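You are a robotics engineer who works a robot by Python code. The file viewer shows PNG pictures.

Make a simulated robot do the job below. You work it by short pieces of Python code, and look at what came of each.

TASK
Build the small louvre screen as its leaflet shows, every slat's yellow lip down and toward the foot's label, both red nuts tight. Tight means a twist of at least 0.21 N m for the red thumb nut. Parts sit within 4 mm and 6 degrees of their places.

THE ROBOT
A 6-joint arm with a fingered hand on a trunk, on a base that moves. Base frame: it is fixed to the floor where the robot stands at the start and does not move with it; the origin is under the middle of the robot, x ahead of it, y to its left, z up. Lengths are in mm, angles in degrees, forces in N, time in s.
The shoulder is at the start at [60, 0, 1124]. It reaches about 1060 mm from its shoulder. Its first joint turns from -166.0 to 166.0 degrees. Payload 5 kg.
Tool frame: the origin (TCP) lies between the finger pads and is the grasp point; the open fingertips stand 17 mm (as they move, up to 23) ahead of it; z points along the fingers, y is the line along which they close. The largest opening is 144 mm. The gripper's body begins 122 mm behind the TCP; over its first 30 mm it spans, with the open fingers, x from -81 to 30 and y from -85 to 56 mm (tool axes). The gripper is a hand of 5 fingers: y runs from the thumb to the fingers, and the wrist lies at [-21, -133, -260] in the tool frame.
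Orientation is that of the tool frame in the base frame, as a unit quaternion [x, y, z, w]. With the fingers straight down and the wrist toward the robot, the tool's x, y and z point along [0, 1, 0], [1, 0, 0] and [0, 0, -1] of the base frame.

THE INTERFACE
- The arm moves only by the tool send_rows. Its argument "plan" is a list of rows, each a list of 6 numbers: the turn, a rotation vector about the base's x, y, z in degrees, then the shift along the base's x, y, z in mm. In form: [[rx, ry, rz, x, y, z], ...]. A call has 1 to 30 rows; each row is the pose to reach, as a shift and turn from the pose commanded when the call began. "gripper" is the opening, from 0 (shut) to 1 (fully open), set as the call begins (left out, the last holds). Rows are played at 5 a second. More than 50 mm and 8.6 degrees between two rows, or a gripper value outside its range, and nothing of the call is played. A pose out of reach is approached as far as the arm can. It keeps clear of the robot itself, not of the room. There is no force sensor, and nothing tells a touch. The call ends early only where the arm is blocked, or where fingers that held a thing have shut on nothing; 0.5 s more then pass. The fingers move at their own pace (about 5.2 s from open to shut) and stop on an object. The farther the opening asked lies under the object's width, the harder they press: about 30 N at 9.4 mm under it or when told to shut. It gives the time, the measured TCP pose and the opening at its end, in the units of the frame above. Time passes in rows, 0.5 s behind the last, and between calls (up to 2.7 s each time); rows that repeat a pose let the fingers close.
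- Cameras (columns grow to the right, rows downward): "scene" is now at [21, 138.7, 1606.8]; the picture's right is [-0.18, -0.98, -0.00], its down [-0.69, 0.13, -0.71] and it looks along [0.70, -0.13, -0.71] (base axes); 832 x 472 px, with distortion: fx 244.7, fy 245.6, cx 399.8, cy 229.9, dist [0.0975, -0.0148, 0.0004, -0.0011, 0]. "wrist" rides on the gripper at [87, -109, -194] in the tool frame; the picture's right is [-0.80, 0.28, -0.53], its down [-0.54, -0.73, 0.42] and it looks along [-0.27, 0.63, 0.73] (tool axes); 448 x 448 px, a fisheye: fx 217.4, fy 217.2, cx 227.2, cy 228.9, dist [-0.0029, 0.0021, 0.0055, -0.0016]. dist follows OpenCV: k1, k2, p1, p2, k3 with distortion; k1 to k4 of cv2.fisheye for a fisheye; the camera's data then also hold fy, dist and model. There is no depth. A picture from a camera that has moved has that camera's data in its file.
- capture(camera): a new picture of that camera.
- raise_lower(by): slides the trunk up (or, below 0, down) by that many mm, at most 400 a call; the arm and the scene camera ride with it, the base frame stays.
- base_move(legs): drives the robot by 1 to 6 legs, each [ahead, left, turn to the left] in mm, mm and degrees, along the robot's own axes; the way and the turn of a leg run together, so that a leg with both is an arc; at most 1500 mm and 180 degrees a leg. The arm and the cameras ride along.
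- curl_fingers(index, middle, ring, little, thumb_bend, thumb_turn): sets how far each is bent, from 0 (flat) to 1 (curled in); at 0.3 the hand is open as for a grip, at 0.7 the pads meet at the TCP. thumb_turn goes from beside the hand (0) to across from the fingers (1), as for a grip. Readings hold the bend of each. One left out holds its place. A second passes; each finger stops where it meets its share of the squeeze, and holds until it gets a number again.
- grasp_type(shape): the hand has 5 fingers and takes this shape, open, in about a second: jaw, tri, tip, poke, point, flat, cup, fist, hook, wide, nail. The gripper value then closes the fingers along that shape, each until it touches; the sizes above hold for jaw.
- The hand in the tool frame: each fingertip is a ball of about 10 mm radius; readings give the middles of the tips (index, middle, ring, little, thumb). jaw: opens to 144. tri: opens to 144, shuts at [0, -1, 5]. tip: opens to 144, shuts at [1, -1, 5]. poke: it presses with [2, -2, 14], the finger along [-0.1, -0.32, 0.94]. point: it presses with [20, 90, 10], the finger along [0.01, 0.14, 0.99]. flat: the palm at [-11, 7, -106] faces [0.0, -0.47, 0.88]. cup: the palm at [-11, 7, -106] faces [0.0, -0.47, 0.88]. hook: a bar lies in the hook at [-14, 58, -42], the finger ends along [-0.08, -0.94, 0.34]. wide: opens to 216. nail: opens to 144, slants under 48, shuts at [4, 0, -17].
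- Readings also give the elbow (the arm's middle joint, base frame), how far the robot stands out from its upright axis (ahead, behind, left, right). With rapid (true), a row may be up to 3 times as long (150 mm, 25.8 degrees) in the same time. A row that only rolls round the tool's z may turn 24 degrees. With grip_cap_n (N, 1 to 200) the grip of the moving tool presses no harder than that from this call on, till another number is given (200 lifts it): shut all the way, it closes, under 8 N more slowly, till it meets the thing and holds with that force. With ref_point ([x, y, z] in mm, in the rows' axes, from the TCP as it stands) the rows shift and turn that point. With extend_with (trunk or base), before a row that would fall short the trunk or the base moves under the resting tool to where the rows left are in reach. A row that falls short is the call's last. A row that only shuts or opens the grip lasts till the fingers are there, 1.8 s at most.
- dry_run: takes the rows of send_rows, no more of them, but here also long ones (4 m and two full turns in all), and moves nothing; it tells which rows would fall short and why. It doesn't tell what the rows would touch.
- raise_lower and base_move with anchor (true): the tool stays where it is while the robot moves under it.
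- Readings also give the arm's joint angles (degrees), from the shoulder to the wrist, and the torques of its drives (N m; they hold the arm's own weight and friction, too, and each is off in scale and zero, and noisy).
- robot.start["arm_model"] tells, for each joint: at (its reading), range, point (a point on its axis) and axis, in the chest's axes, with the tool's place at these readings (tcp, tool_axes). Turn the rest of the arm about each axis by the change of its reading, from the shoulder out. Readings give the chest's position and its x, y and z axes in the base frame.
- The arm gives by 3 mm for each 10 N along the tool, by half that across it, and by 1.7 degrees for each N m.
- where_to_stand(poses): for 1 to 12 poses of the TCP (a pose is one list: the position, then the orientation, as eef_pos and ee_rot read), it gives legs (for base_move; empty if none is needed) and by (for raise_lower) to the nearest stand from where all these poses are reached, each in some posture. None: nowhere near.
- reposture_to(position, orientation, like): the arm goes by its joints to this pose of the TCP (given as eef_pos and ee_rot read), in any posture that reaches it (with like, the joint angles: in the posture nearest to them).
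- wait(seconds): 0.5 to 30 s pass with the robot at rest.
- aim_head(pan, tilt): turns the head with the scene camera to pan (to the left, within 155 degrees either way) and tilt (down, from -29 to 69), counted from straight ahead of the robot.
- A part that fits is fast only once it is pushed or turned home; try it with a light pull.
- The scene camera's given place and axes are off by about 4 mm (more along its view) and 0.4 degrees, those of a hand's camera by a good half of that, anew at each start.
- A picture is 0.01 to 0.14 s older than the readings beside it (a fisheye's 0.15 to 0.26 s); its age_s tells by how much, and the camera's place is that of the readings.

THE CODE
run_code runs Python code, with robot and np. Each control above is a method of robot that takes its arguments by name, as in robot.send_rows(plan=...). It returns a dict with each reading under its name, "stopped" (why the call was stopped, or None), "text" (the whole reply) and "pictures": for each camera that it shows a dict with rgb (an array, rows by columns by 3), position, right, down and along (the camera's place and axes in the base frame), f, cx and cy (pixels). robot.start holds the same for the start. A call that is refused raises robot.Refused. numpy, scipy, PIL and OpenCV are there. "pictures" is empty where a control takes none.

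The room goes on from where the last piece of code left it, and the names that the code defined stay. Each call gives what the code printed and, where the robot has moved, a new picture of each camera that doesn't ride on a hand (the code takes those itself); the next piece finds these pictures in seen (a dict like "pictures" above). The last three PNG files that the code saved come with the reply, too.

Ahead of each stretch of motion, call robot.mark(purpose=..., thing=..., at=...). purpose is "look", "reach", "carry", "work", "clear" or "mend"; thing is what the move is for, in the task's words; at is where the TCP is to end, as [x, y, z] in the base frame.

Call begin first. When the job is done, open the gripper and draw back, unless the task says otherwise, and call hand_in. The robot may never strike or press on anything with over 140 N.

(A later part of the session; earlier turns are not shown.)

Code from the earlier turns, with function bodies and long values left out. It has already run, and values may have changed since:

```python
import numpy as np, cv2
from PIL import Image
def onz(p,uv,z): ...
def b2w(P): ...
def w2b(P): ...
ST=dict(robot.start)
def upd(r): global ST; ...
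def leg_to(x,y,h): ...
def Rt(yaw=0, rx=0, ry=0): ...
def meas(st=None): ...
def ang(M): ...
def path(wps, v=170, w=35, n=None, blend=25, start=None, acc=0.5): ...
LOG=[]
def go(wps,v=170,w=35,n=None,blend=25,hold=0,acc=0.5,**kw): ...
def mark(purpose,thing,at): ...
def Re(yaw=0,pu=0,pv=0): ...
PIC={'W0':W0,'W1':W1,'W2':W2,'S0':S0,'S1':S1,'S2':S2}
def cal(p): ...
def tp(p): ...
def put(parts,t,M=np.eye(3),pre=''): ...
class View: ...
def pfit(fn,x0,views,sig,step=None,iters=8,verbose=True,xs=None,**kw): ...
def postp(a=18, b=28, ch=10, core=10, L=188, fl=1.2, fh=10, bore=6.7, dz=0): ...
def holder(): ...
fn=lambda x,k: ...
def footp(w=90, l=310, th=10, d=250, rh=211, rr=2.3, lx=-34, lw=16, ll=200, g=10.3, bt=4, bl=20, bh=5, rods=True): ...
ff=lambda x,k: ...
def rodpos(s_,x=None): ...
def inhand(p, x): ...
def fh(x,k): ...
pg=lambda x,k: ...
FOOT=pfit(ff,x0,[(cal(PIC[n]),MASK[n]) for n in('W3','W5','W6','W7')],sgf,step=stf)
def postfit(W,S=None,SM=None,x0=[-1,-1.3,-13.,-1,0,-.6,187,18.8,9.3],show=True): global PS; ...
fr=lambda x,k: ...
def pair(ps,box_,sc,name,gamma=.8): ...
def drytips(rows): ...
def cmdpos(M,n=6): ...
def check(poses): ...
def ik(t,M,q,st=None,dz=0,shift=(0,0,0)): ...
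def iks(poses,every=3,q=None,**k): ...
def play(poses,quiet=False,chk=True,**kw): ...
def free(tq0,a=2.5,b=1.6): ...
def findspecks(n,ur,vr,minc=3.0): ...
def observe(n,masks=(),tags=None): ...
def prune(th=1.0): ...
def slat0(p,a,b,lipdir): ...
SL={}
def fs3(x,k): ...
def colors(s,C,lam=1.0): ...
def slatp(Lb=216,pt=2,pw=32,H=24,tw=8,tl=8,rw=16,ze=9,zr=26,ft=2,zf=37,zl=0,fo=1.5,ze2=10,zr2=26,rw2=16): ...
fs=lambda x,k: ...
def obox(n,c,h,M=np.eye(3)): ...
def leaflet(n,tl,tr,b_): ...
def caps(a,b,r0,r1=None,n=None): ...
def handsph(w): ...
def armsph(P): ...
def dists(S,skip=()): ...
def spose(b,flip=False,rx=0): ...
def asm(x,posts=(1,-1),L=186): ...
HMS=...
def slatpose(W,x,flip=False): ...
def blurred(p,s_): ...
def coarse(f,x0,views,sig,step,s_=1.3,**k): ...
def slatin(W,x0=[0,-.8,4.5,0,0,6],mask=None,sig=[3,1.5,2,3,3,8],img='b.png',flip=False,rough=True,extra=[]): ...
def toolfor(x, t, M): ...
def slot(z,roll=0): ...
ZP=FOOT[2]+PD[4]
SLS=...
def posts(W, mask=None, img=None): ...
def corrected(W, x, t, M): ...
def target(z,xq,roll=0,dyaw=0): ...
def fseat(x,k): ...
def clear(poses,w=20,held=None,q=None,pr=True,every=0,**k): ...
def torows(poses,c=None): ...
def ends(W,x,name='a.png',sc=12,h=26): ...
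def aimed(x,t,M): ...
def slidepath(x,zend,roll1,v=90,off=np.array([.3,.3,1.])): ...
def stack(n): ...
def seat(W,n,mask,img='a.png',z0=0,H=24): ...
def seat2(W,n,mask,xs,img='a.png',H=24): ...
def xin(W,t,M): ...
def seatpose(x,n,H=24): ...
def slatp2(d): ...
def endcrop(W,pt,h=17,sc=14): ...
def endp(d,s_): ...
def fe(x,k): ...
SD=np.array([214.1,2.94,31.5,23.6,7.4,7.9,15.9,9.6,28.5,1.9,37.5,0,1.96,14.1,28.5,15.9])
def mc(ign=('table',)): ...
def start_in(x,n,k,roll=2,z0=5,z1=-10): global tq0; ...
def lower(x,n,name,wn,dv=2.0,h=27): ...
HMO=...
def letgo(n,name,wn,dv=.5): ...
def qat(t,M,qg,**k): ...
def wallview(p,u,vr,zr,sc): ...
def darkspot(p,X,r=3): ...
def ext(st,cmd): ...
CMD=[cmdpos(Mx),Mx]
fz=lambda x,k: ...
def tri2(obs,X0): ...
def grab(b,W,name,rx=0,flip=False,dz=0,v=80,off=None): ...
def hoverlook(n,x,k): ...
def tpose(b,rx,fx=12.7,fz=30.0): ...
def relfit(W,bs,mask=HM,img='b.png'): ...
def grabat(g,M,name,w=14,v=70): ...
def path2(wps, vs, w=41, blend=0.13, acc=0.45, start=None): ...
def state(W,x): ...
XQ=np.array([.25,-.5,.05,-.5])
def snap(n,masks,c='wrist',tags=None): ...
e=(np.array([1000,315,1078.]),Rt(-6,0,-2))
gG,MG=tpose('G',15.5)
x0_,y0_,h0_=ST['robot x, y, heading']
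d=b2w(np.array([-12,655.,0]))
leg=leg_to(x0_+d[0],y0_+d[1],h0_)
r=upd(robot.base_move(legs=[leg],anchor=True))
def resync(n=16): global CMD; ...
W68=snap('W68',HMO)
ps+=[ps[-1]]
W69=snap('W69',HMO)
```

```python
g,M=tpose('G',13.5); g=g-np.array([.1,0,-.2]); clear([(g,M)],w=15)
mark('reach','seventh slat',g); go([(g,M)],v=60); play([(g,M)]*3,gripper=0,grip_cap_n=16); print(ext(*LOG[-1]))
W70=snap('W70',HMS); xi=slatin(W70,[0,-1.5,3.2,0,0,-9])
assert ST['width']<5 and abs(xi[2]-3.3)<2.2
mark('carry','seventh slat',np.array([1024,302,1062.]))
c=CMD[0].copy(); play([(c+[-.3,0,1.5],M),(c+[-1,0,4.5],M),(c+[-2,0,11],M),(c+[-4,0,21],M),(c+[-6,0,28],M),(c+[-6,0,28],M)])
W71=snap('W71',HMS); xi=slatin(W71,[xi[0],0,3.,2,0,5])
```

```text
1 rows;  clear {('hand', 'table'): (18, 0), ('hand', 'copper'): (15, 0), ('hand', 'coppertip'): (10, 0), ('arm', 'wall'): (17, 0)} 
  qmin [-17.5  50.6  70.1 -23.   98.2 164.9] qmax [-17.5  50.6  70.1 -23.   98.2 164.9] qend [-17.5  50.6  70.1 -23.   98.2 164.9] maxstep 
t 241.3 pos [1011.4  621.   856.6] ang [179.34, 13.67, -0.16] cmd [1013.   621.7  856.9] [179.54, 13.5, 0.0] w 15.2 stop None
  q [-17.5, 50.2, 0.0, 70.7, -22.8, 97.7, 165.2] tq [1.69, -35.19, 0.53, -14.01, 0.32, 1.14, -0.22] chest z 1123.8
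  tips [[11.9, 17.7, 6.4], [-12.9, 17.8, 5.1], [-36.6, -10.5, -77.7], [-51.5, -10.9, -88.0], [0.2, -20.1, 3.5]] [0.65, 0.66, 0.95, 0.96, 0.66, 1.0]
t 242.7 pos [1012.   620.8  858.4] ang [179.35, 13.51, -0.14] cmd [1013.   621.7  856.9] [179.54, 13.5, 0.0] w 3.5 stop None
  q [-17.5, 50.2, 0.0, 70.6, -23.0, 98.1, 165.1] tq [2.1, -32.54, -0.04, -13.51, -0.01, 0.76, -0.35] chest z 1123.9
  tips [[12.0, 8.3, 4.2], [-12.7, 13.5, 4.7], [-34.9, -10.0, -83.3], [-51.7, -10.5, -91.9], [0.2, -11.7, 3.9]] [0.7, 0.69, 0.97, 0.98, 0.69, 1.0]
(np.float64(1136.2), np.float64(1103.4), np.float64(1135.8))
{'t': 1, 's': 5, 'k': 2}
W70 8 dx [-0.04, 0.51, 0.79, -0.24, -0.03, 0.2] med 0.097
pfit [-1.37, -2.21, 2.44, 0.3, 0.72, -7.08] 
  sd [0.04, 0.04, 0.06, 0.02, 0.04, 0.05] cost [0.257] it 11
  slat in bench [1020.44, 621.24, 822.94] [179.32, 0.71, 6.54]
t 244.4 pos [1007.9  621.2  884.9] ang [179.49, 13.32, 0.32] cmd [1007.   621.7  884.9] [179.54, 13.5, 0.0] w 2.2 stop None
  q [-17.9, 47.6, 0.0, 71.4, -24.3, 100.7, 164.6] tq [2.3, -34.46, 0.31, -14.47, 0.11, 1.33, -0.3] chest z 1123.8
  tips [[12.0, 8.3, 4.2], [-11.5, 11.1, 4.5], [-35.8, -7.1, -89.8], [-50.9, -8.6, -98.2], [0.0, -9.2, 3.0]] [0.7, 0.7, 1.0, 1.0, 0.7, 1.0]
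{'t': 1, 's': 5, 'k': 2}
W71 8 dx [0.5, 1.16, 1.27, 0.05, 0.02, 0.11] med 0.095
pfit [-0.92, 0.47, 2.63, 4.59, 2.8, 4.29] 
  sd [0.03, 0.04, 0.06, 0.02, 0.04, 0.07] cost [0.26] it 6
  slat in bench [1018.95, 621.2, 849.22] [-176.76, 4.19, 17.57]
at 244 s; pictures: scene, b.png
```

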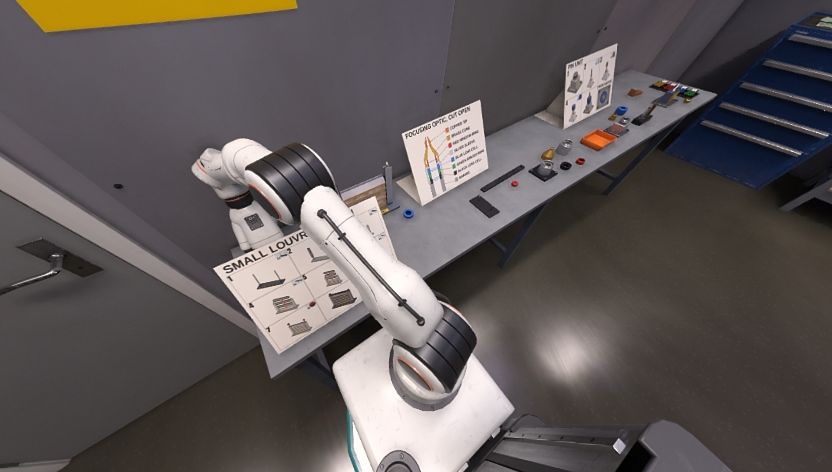

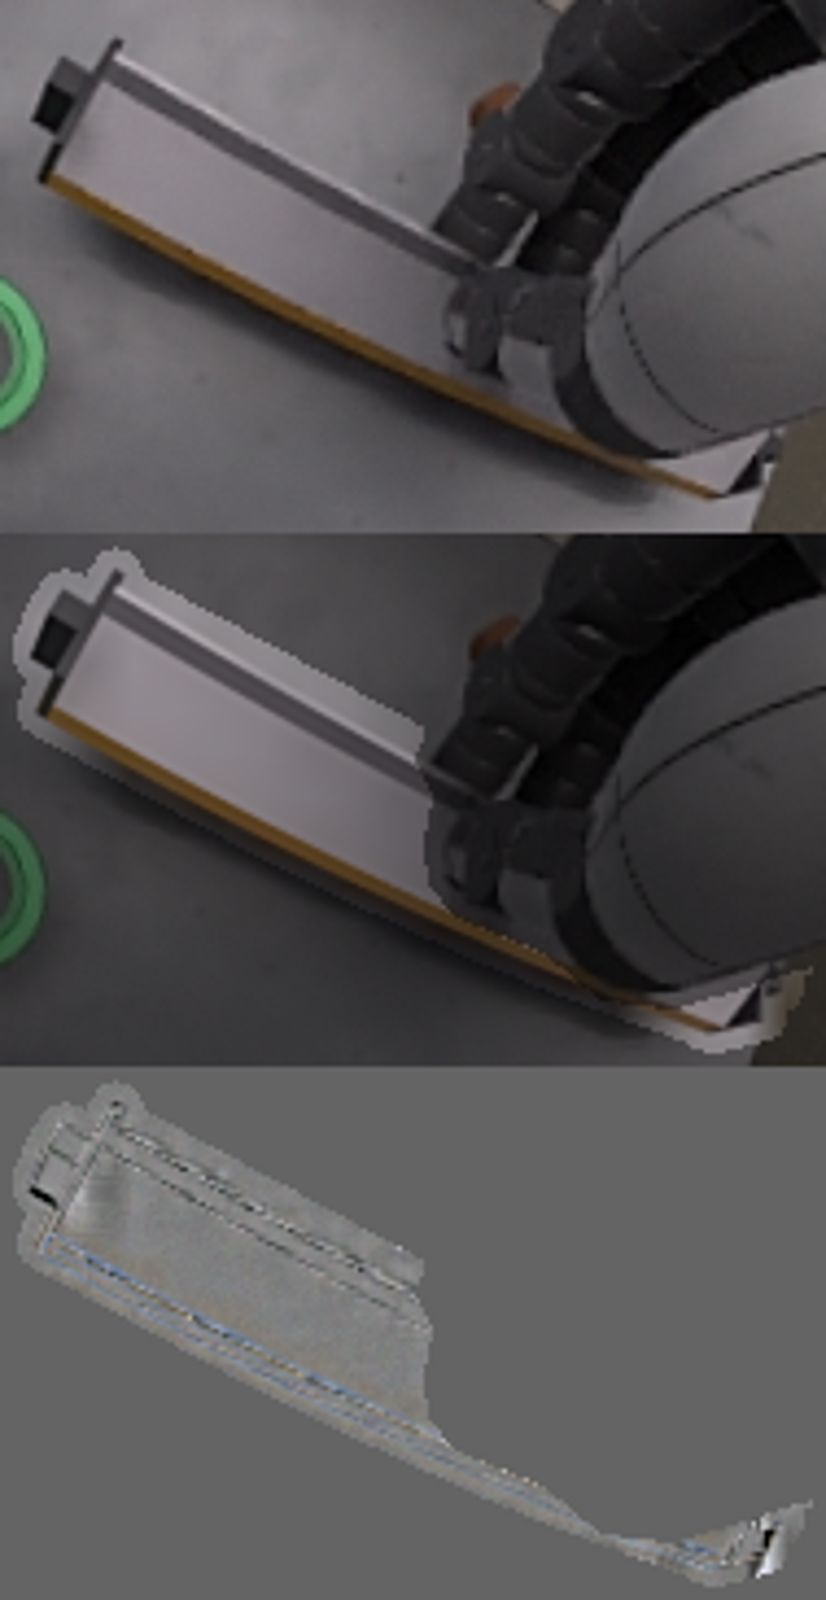

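```python
OFF=np.array([-.5,0,0]); xe=xi+[-.3,0,0,-.2,.3,1]
T,MT=aimed(xe,*target(ZP+9,XQ,roll=2)); print(T,ang(MT))
ps=path2([(np.array([994,615,985.]),Rt(-170,16)),(np.array([988,555,1090.]),Rt(-125,14)),(np.array([1000,440,1125.]),Rt(-66,6)),(np.array([1014,335,1112.]),Rt(-20,-1,-2)),(T+[-1,1,34],MT),(T,MT)],[170,170,170,170,130,70],blend=.16)
print(len(ps)); clear(ps[:-4],w=2,held=SLS)
assert mc(('table',))>15 and len(ps)<=30
ps=(ps+[ps[-1]])[:30]
mark('carry','seventh slat',T); play(ps)
W72,xi=hoverlook('W72',xe,6)
```

```text
[1023.8  303.4 1062.8] [-5.  -3.5 -2.8]
28
24 rows;  clear {('hand', 'coppertip'): (38, 0), ('arm', 'wall'): (25, 0), ('part', 'table'): (34, 0), ('part', 'green'): (40, 0), ('hand', 'louvre'): (35, 5), ('hand', 'wall'): (26, 9), ('part', 'louvre'): (22, 12), ('part', 'wall'): (39, 13), ('part', 'rodL'): (20, 23), ('part', 'postL'): (40, 23), ('part', 'rodR'): (36, 23)} 
  qmin [-18.6   1.5  71.9 -57.8  32.  -19.6] qmax [ 15.1  46.5 109.6  -2.8 117.5 163.4] qend [ 15.1   2.9 109.6  -2.8  32.  -19.6] maxstep [ 4.2  3.7  3.3 15.4  8.4 20.9]
t 251.3 pos [1023.4  302.6 1063.1] ang [-5.06, -3.35, -2.62] cmd [1023.8  303.4 1062.8] [-5.03, -3.52, -2.84] w 1.3 stop None
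  q [17.0, 5.9, 0.0, 111.7, 8.5, 26.7, -32.0] tq [1.79, -23.41, 0.15, -19.36, 0.35, -2.13, -0.27] chest z 1125.3
  tips [[12.9, 6.8, 4.9], [-11.5, 11.1, 4.5], [-35.7, -6.1, -93.2], [-53.7, -6.8, -99.1], [0.0, -9.2, 3.0]] [0.71, 0.7, 1.0, 1.0, 0.7, 1.0]
{'o': 48, 'oo': 32, 'f': 2, 't': 1, 'h': 1, 'c': 1, 's': 14, 'k': 2}
W72 101 dx [-0.14, -0.36, -0.29, -0.03, -0.06, 0.05] med 0.049
pfit [-0.95, -0.33, 2.47, 6.26, 3.51, 5.65] 
  sd [0.02, 0.04, 0.07, 0.02, 0.04, 0.08] cost [0.34] it 5
  slat in bench [1019.76, 301.17, 1027.31] [1.11, 0.49, 2.66]
off [-0.3 -1.5  0.8] [-0.1  0.2  0.2]
pfit [-0.06, 0.11, -0.24, -1.2, 0.49, 0.12, -0.17] 
  sd [0.06, 0.03, 0.07, 0.13, 0.13, 0.14, 0.2] cost [0.616] it 7
at 251 s; pictures: scene, b.png, a.png
```

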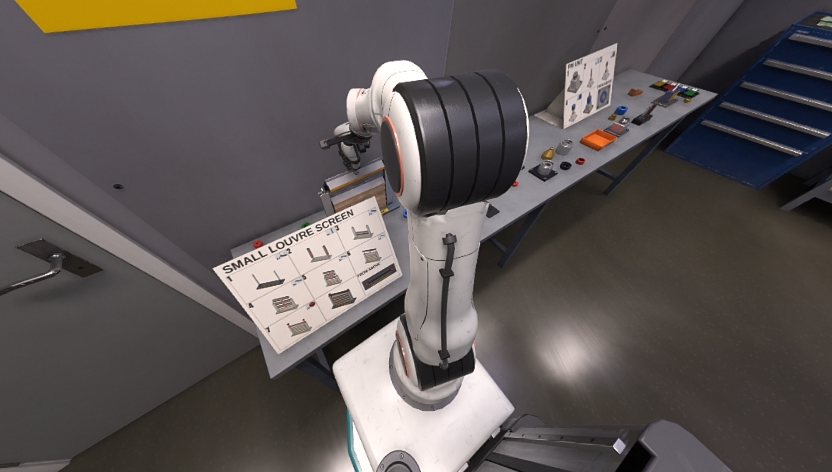

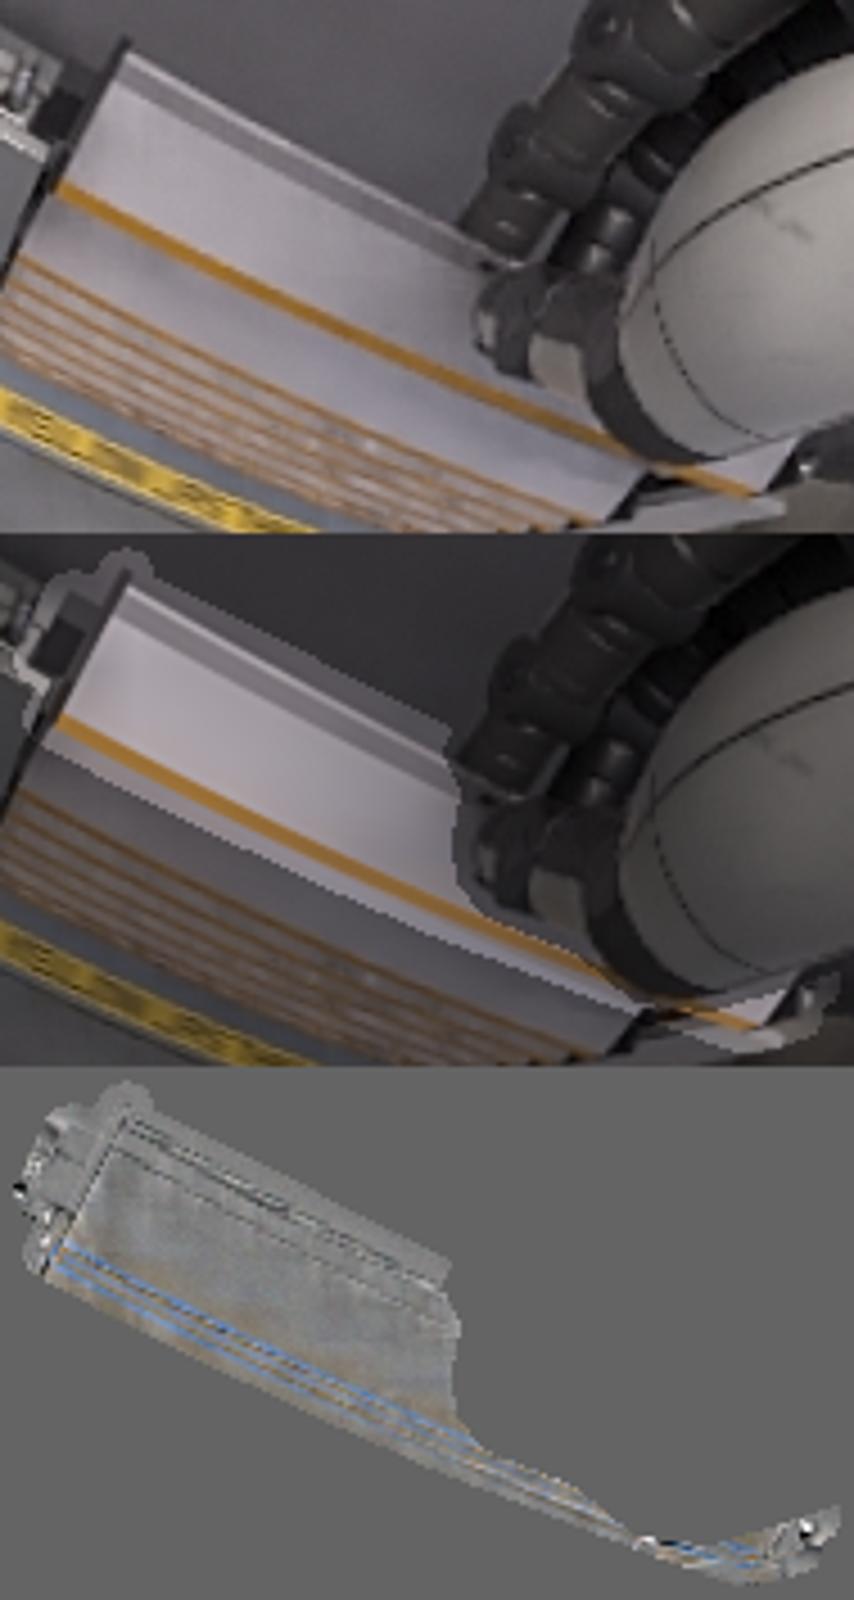

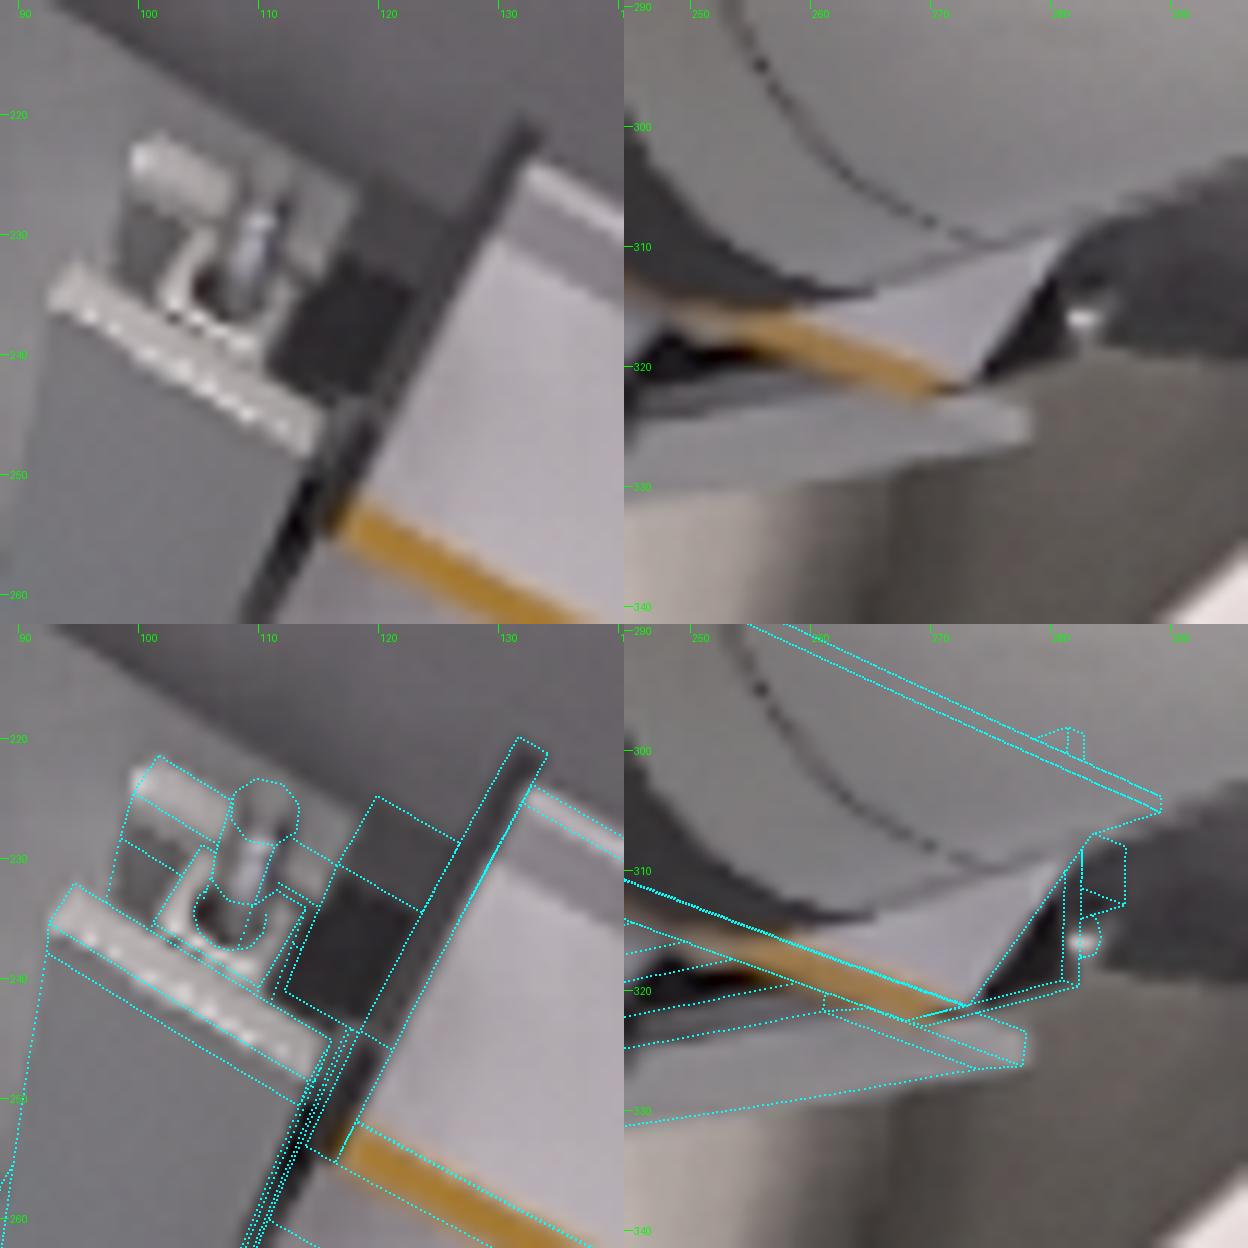

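```python
OFF=np.array([-.1,-1.7,.4])
a=aimed(xi+[0,0,0,0,.15,0],*target(ZP+5,XQ,2)); go([a],v=25,w=7,hold=1,acc=.3)
W73,xi2=hoverlook('W73',xi,6)
```

```text
t 252.3 pos [1024.3  305.2 1058.1] ang [-6.85, -3.73, -3.08] cmd [1024.2  304.8 1058.3] [-6.9, -4.03, -3.24] w 1.3 stop None
  q [16.0, 5.8, 0.0, 112.7, 5.1, 24.5, -26.1] tq [2.04, -23.35, 0.09, -19.26, 0.1, -2.07, -0.26] chest z 1125.3
  tips [[12.9, 6.8, 4.9], [-11.5, 11.1, 4.5], [-35.7, -6.1, -93.2], [-53.7, -6.8, -99.1], [0.0, -9.2, 3.0]] [0.71, 0.7, 1.0, 1.0, 0.7, 1.0]
{'o': 48, 'oo': 26, 'f': 2, 't': 1, 'h': 1, 'c': 1, 's': 11, 'k': 1}
W73 91 dx [-0.56, 1.27, 0.71, 0.14, -0.0, -0.07] med 0.046
pfit [-1.02, -0.61, 1.88, 6.35, 3.59, 4.91] 
  sd [0.02, 0.04, 0.07, 0.02, 0.04, 0.09] cost [0.352] it 8
  slat in bench [1020.93, 303.1, 1022.84] [-0.27, 0.14, 1.47]
off [ 0.1 -0.7  0.3] [0.3 0.2 0.2]
pfit [0.42, 0.36, -0.5, 0.18, 0.08, -0.1, 0.41] 
  sd [0.06, 0.03, 0.07, 0.14, 0.12, 0.15, 0.2] cost [0.705] it 7
at 252 s; pictures: scene, b.png, a.png
```

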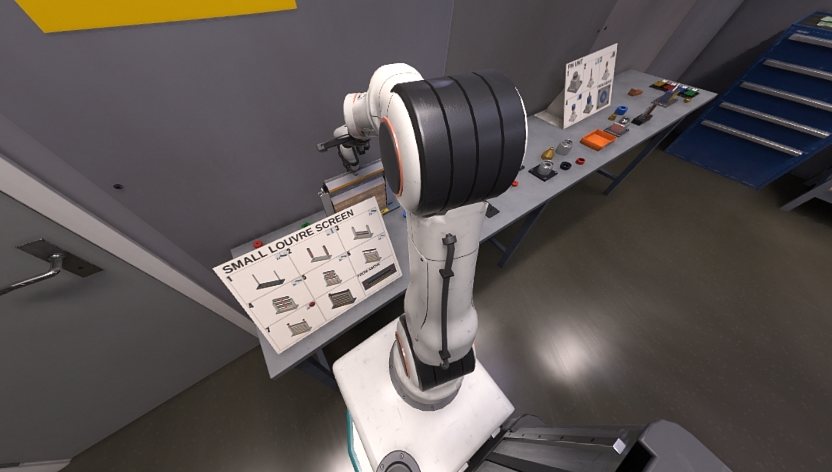

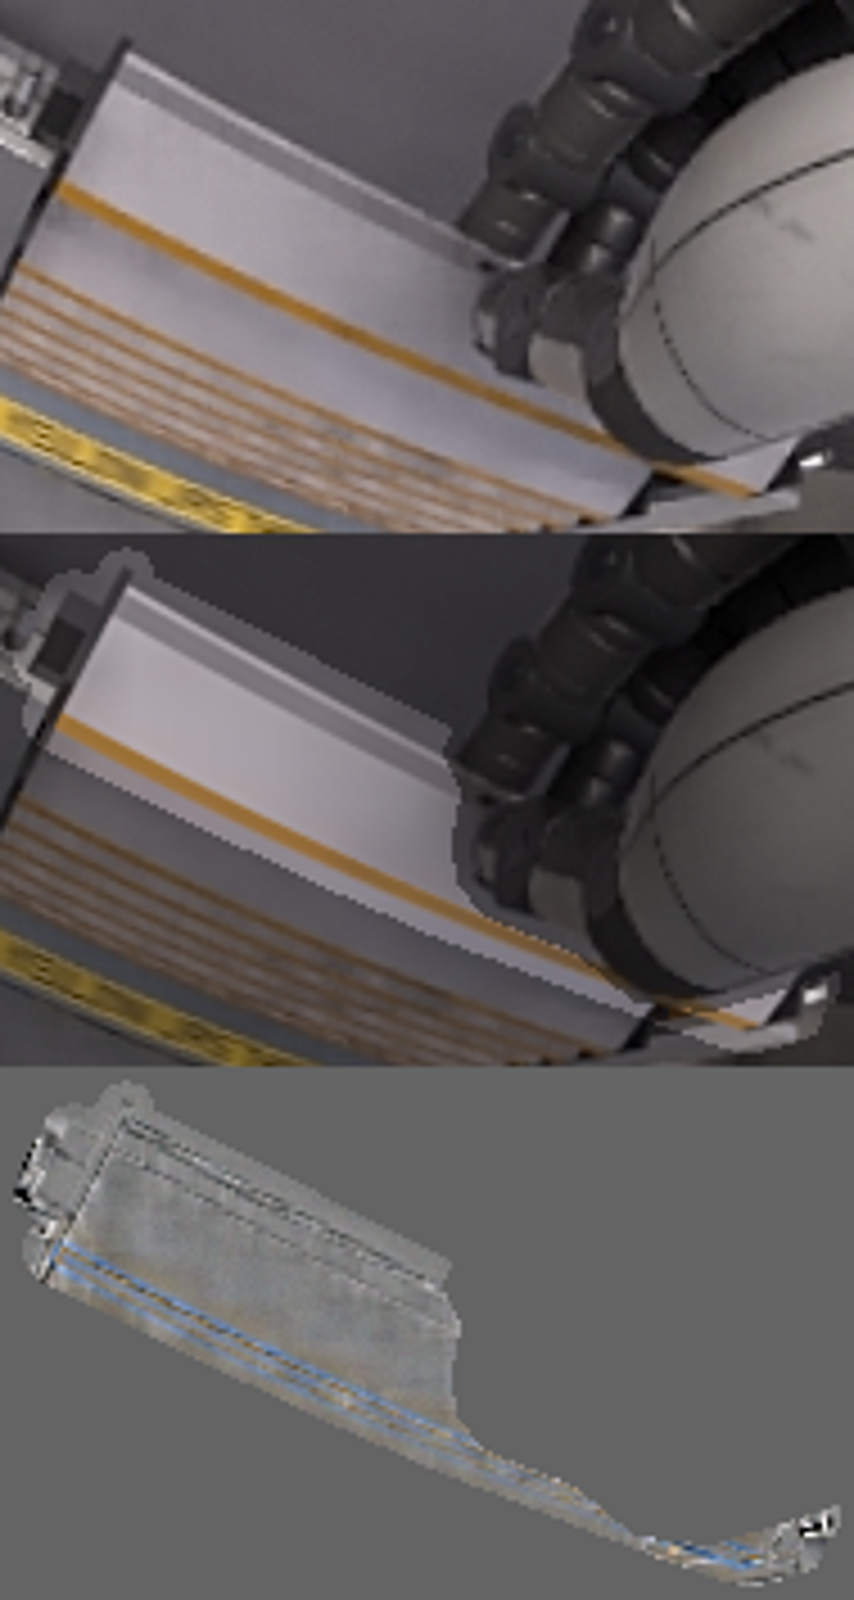

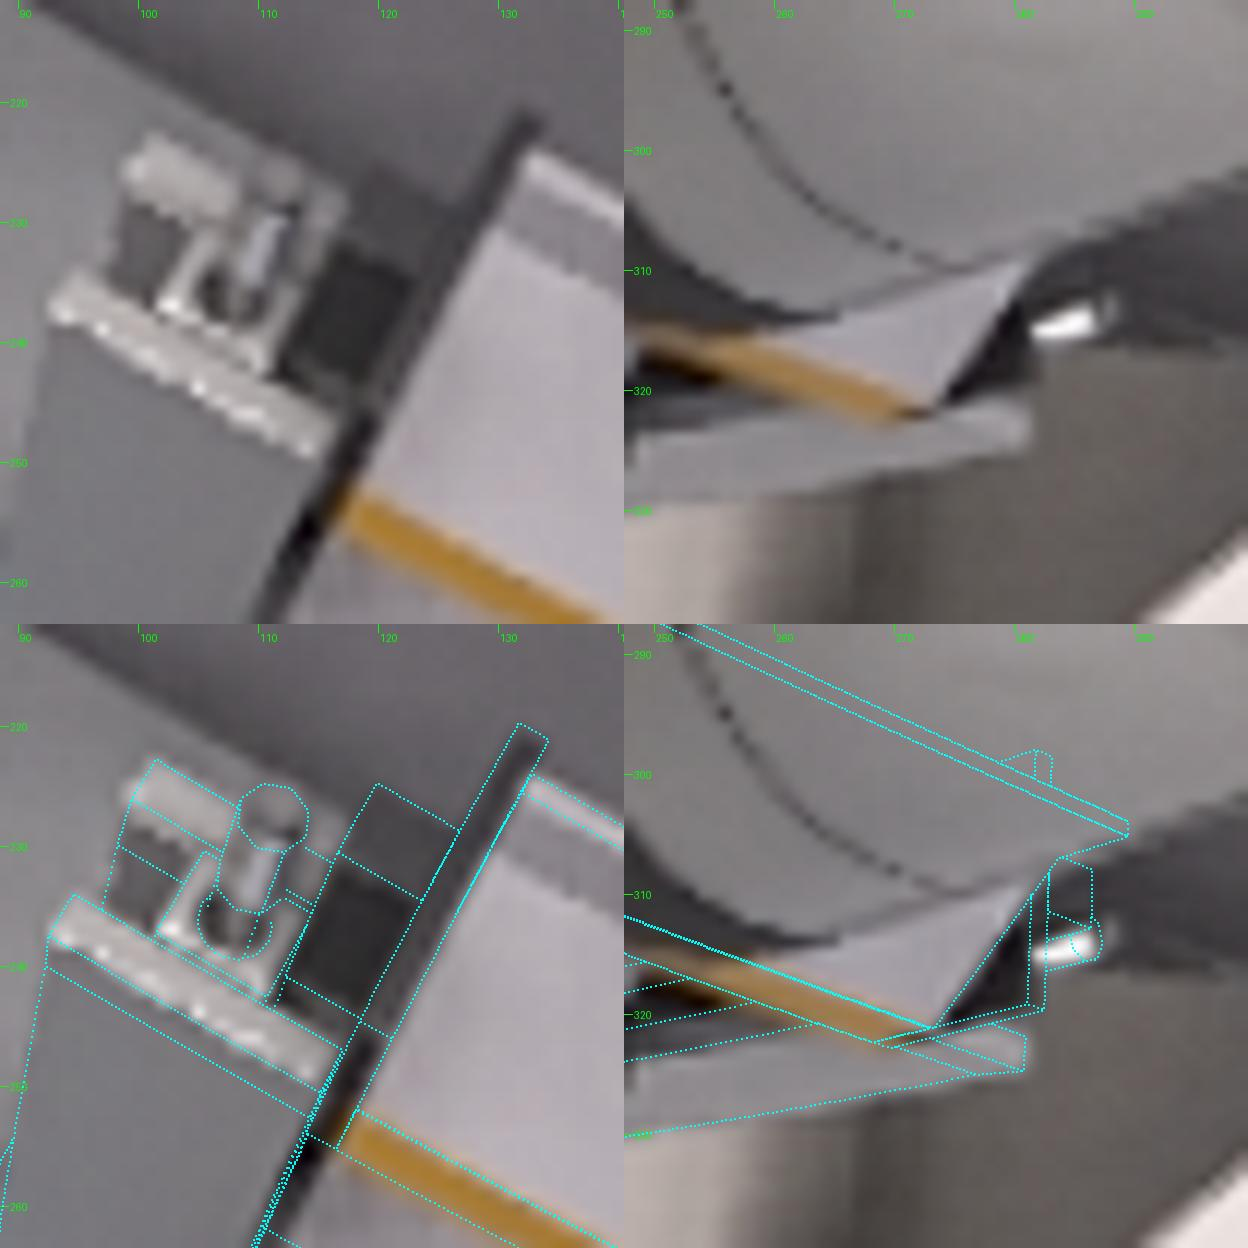

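```python
c=CMD[0].copy(); M=Re(-.25)@CMD[1]
go([(c+[0,-.9,-2],M),(c+[0,-.9,-18.5],M)],v=25,blend=1,hold=1,acc=.4)
W74=snap('W74',HMS); xi3=slatin(W74,xi2,rough=True,extra=asm(FOOT[:4])+stack(6),img=None); ends(W74,xi3,'c.png')
t_,e_=state(W74,xi3); assert t_[2]<ZP-10 and abs(e_[1])<1.5 and abs(e_[0]-FOOT[3])<.8
c=CMD[0].copy(); dv=304.1-t_[1]; print(dv)
play([(c+[0,dv/2,0],M),(c+[0,dv,0],M),(c+[0,dv,0],M)])
W75=snap('W75',HMS); xi4=slatin(W75,xi3,rough=False,extra=asm(FOOT[:4])+stack(6),img=None); t_,e_=state(W75,xi4)
if 303.0<t_[1]<304.4 and abs(e_[1])<1.5: W76=letgo(7,'seventh slat','W76',dv=0)
```

```text
t 253.7 pos [1024.6  302.8 1039.1] ang [-7.27, -3.58, -3.1] cmd [1024.2  303.9 1039.8] [-7.15, -4.03, -3.24] w 1.2 stop None
  q [16.2, 7.1, 0.0, 114.1, 6.7, 21.4, -26.0] tq [1.94, -24.02, 0.39, -19.52, 0.21, -2.15, -0.24] chest z 1125.3
  tips [[12.9, 6.8, 4.9], [-11.5, 11.1, 4.5], [-35.7, -6.1, -93.2], [-53.7, -6.8, -99.1], [0.0, -9.2, 3.0]] [0.71, 0.7, 1.0, 1.0, 0.7, 1.0]
{'o': 41, 'oo': 22, 'f': 2, 't': 1, 'h': 1, 'c': 1, 's': 13, 'k': 1}
W74 82 dx [-0.93, -1.26, -0.44, -0.01, 0.02, 0.03] med 0.037
pfit [-0.92, -0.45, 2.06, 6.72, 3.87, 5.66] 
  sd [0.02, 0.04, 0.07, 0.02, 0.04, 0.07] cost [0.35] it 3
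  slat in bench [1019.79, 303.01, 1003.17] [-0.51, 0.43, 2.38]
1.0861468382531712
t 254.4 pos [1024.   303.9 1040.5] ang [-7.27, -3.74, -3.06] cmd [1024.2  305.  1039.8] [-7.15, -4.03, -3.24] w 1.2 stop None
  q [16.0, 7.0, 0.0, 114.0, 6.2, 21.7, -25.5] tq [1.67, -23.91, 0.56, -18.77, -0.01, -2.08, -0.11] chest z 1125.3
  tips [[12.9, 6.8, 4.9], [-11.5, 11.1, 4.5], [-35.7, -6.1, -93.2], [-53.7, -6.8, -99.1], [0.0, -9.2, 3.0]] [0.71, 0.7, 1.0, 1.0, 0.7, 1.0]
{'o': 41, 'oo': 22, 'f': 2, 't': 1, 'h': 1, 'c': 1, 's': 12, 'k': 1}
W75 81 dx [-0.89, 0.65, 1.52, 0.0, -0.04, 0.12] med 0.036
pfit [-0.77, -0.08, 2.66, 6.55, 3.52, 6.12] 
  sd [0.02, 0.05, 0.07, 0.02, 0.04, 0.07] cost [0.335] it 11
  slat in bench [1020.32, 302.5, 1002.96] [-0.72, 0.09, 2.79]
at 254 s; pictures: scene, c.png
```

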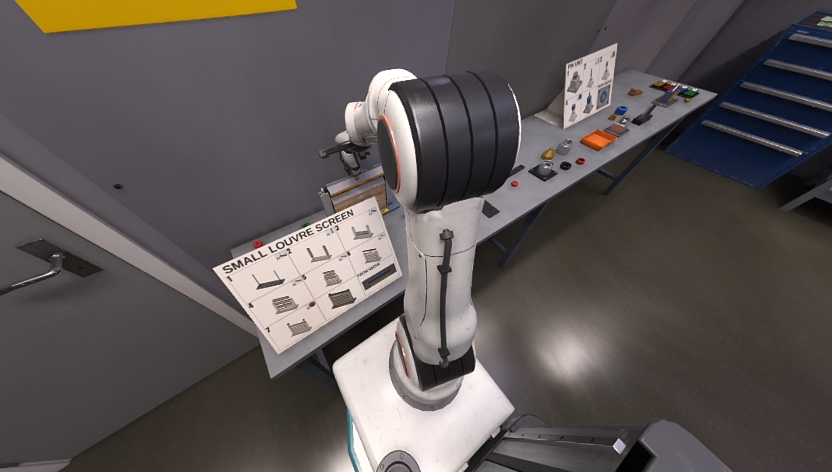

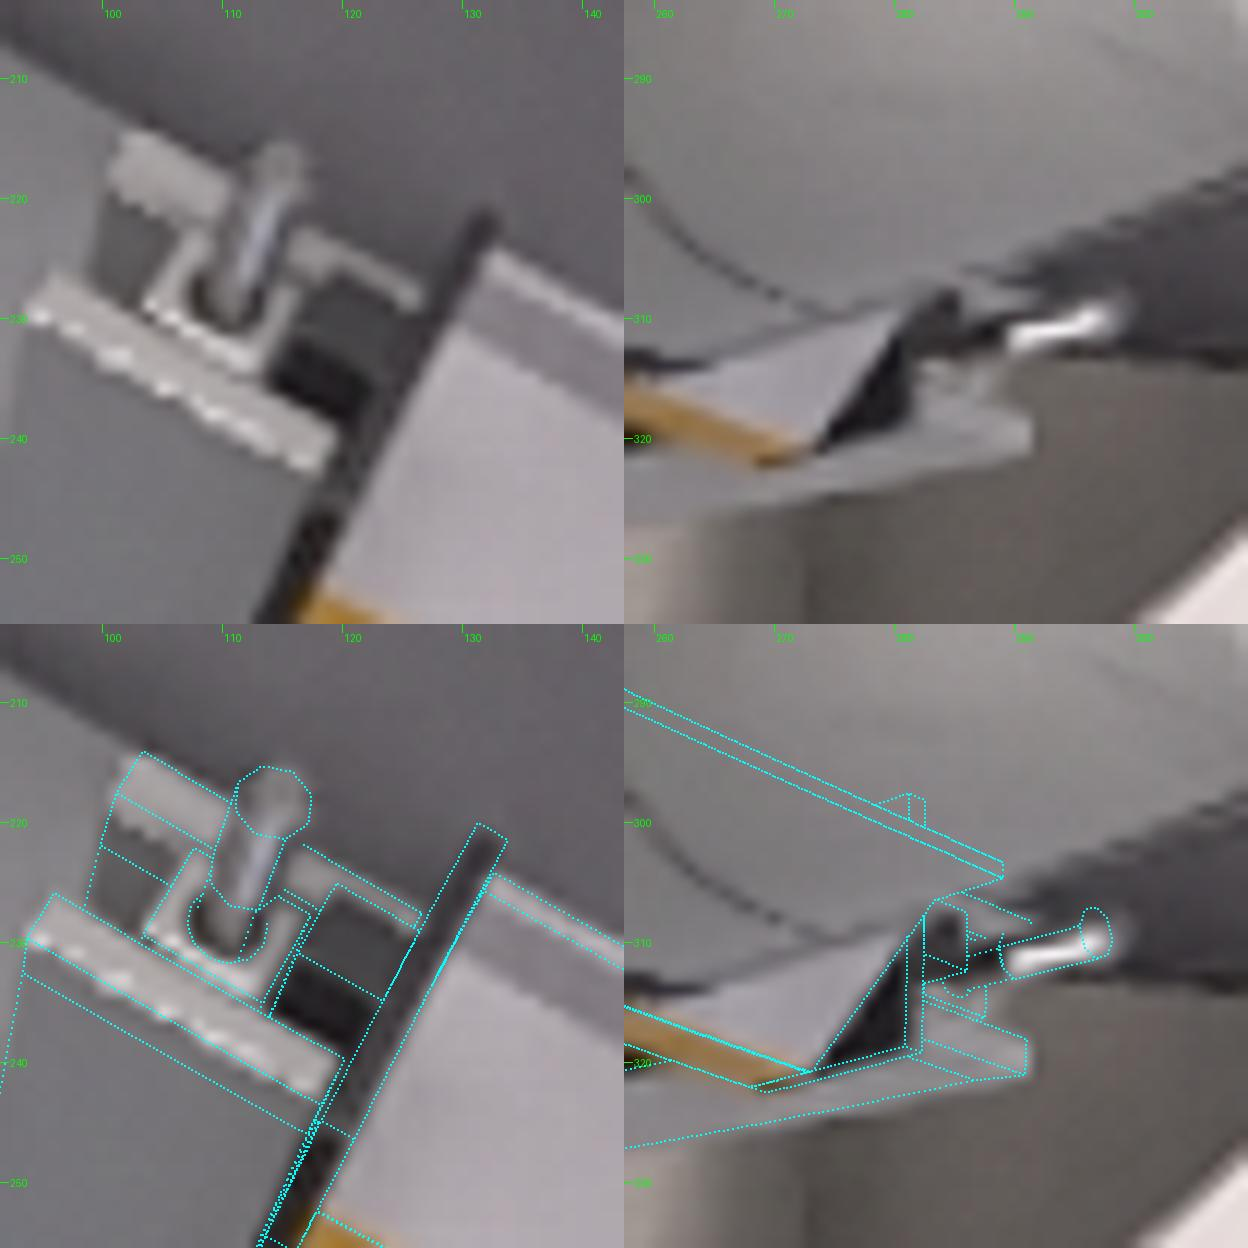

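```python
def rel_lower(W,x,n):
    y=pfit(lambda y,k: asm(FOOT[:4]+[0,.3,0,0])+put(stack(n-1),y)+put(slatp(*SD),*slatpose(W,x),'S'),[.4,1,1.4],[(cal(W),HMS)],[1,1,.3],only=['K%d'%(n-2)],verbose=False)
    d=slatpose(W,x)[0][1]-FOOT[1]-y[1]; print('lower slat offset',y,'held minus lower',round(d,2)); return d
rel_lower(W74,xi3,7); d=rel_lower(W75,xi4,7)
c=CMD[0].copy(); dv=-d+.7
play([(c+[0,dv/2,.4],M),(c+[0,dv,.8],M),(c+[0,dv,.8],M)])
W76=snap('W76',HMS); xi5=slatin(W76,xi4,rough=False,extra=asm(FOOT[:4])+stack(6),img=None); t_,e_=state(W76,xi5); d=rel_lower(W76,xi5,7)
if -.5<d<.9 and abs(e_[1])<1.5: W77=letgo(7,'seventh slat','W77',dv=0)
```

```text
lower slat offset [0.6 0.8 1.9] held minus lower -0.35
lower slat offset [0.6 0.9 1.9] held minus lower -1.0
t 255.3 pos [1023.8  305.9 1040.4] ang [-7.1, -3.68, -3.17] cmd [1024.2  306.7 1040.6] [-7.15, -4.03, -3.24] w 1.0 stop None
  q [15.8, 6.9, 0.0, 114.1, 5.6, 21.5, -24.7] tq [0.83, -23.01, 0.6, -19.0, 0.45, -1.8, -0.07] chest z 1125.3
  tips [[12.2, 7.1, 5.3], [-11.5, 11.1, 4.5], [-35.7, -6.1, -93.2], [-53.7, -6.8, -99.1], [0.0, -9.2, 3.0]] [0.71, 0.7, 1.0, 1.0, 0.7, 1.0]
{'o': 41, 'oo': 23, 'f': 2, 't': 1, 'h': 1, 'c': 1, 's': 14, 'k': 1}
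W76 84 dx [-0.51, -0.25, 0.98, 0.07, -0.0, 0.07] med 0.035
pfit [-1.02, -0.16, 2.61, 6.68, 3.55, 6.08] 
  sd [0.02, 0.04, 0.07, 0.02, 0.03, 0.07] cost [0.371] it 5
  slat in bench [1020.64, 303.88, 1004.29] [-0.59, 0.05, 2.72]
lower slat offset [0.9 0.7 1.8] held minus lower 0.62
t 257.0 pos [1023.3  306.3 1041. ] ang [-7.27, -3.58, -3.1] cmd [1024.2  306.7 1040.6] [-7.15, -4.03, -3.24] w 14.4 stop None
  q [15.7, 6.9, 0.0, 114.1, 5.6, 21.6, -24.7] tq [1.92, -23.25, 0.72, -18.03, 0.05, -2.14, -0.26] chest z 1125.3
  tips [[12.8, 17.7, 5.3], [-11.9, 17.7, 5.2], [-35.0, -9.1, -79.5], [-52.3, -11.6, -89.7], [0.0, -19.1, 3.7]] [0.65, 0.66, 0.95, 0.97, 0.66, 1.0]
{'o': 40, 'oo': 22, 'f': 2, 't': 1, 'h': 1, 'c': 1, 's': 13, 'k': 1}
W77 81 dx [0.17, 1.08, 0.8, 0.04, -0.02, -0.01] med 0.04
pfit [0.19, 0.21, -0.04, 0.56, -1.0, 2.67, 2.54, -6.66, 1.01, 0.33, 0.67, -0.02] 
  sd [0.01, 0.02, 0.01, 0.08, 0.05, 0.12, 0.07, 0.13, 0.05, 0.06, 0.12, 0.04] cost [0.69] it 13
pfit [0.18, 0.2, -0.03, 0.06, -0.34, 8.83, 3.54, -1.71, 0.96, 0.47, 0.82, 0.0] 
  sd [0.01, 0.02, 0.01, 0.05, 0.04, 0.09, 0.05, 0.07, 0.05, 0.06, 0.13, 0.03] cost [0.583] it 13
pfit [0.18, 0.22, -0.03, 2.46, -3.49, 4.39, -2.69, -5.34, 0.99, 0.28, 0.73, -1.97] 
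  sd [0.01, 0.02, 0.01, 0.05, 0.04, 0.07, 0.04, 0.07, 0.05, 0.05, 0.12, 0.03] cost [0.659] it 13
at 257 s; pictures: scene, a.png, b.png
```

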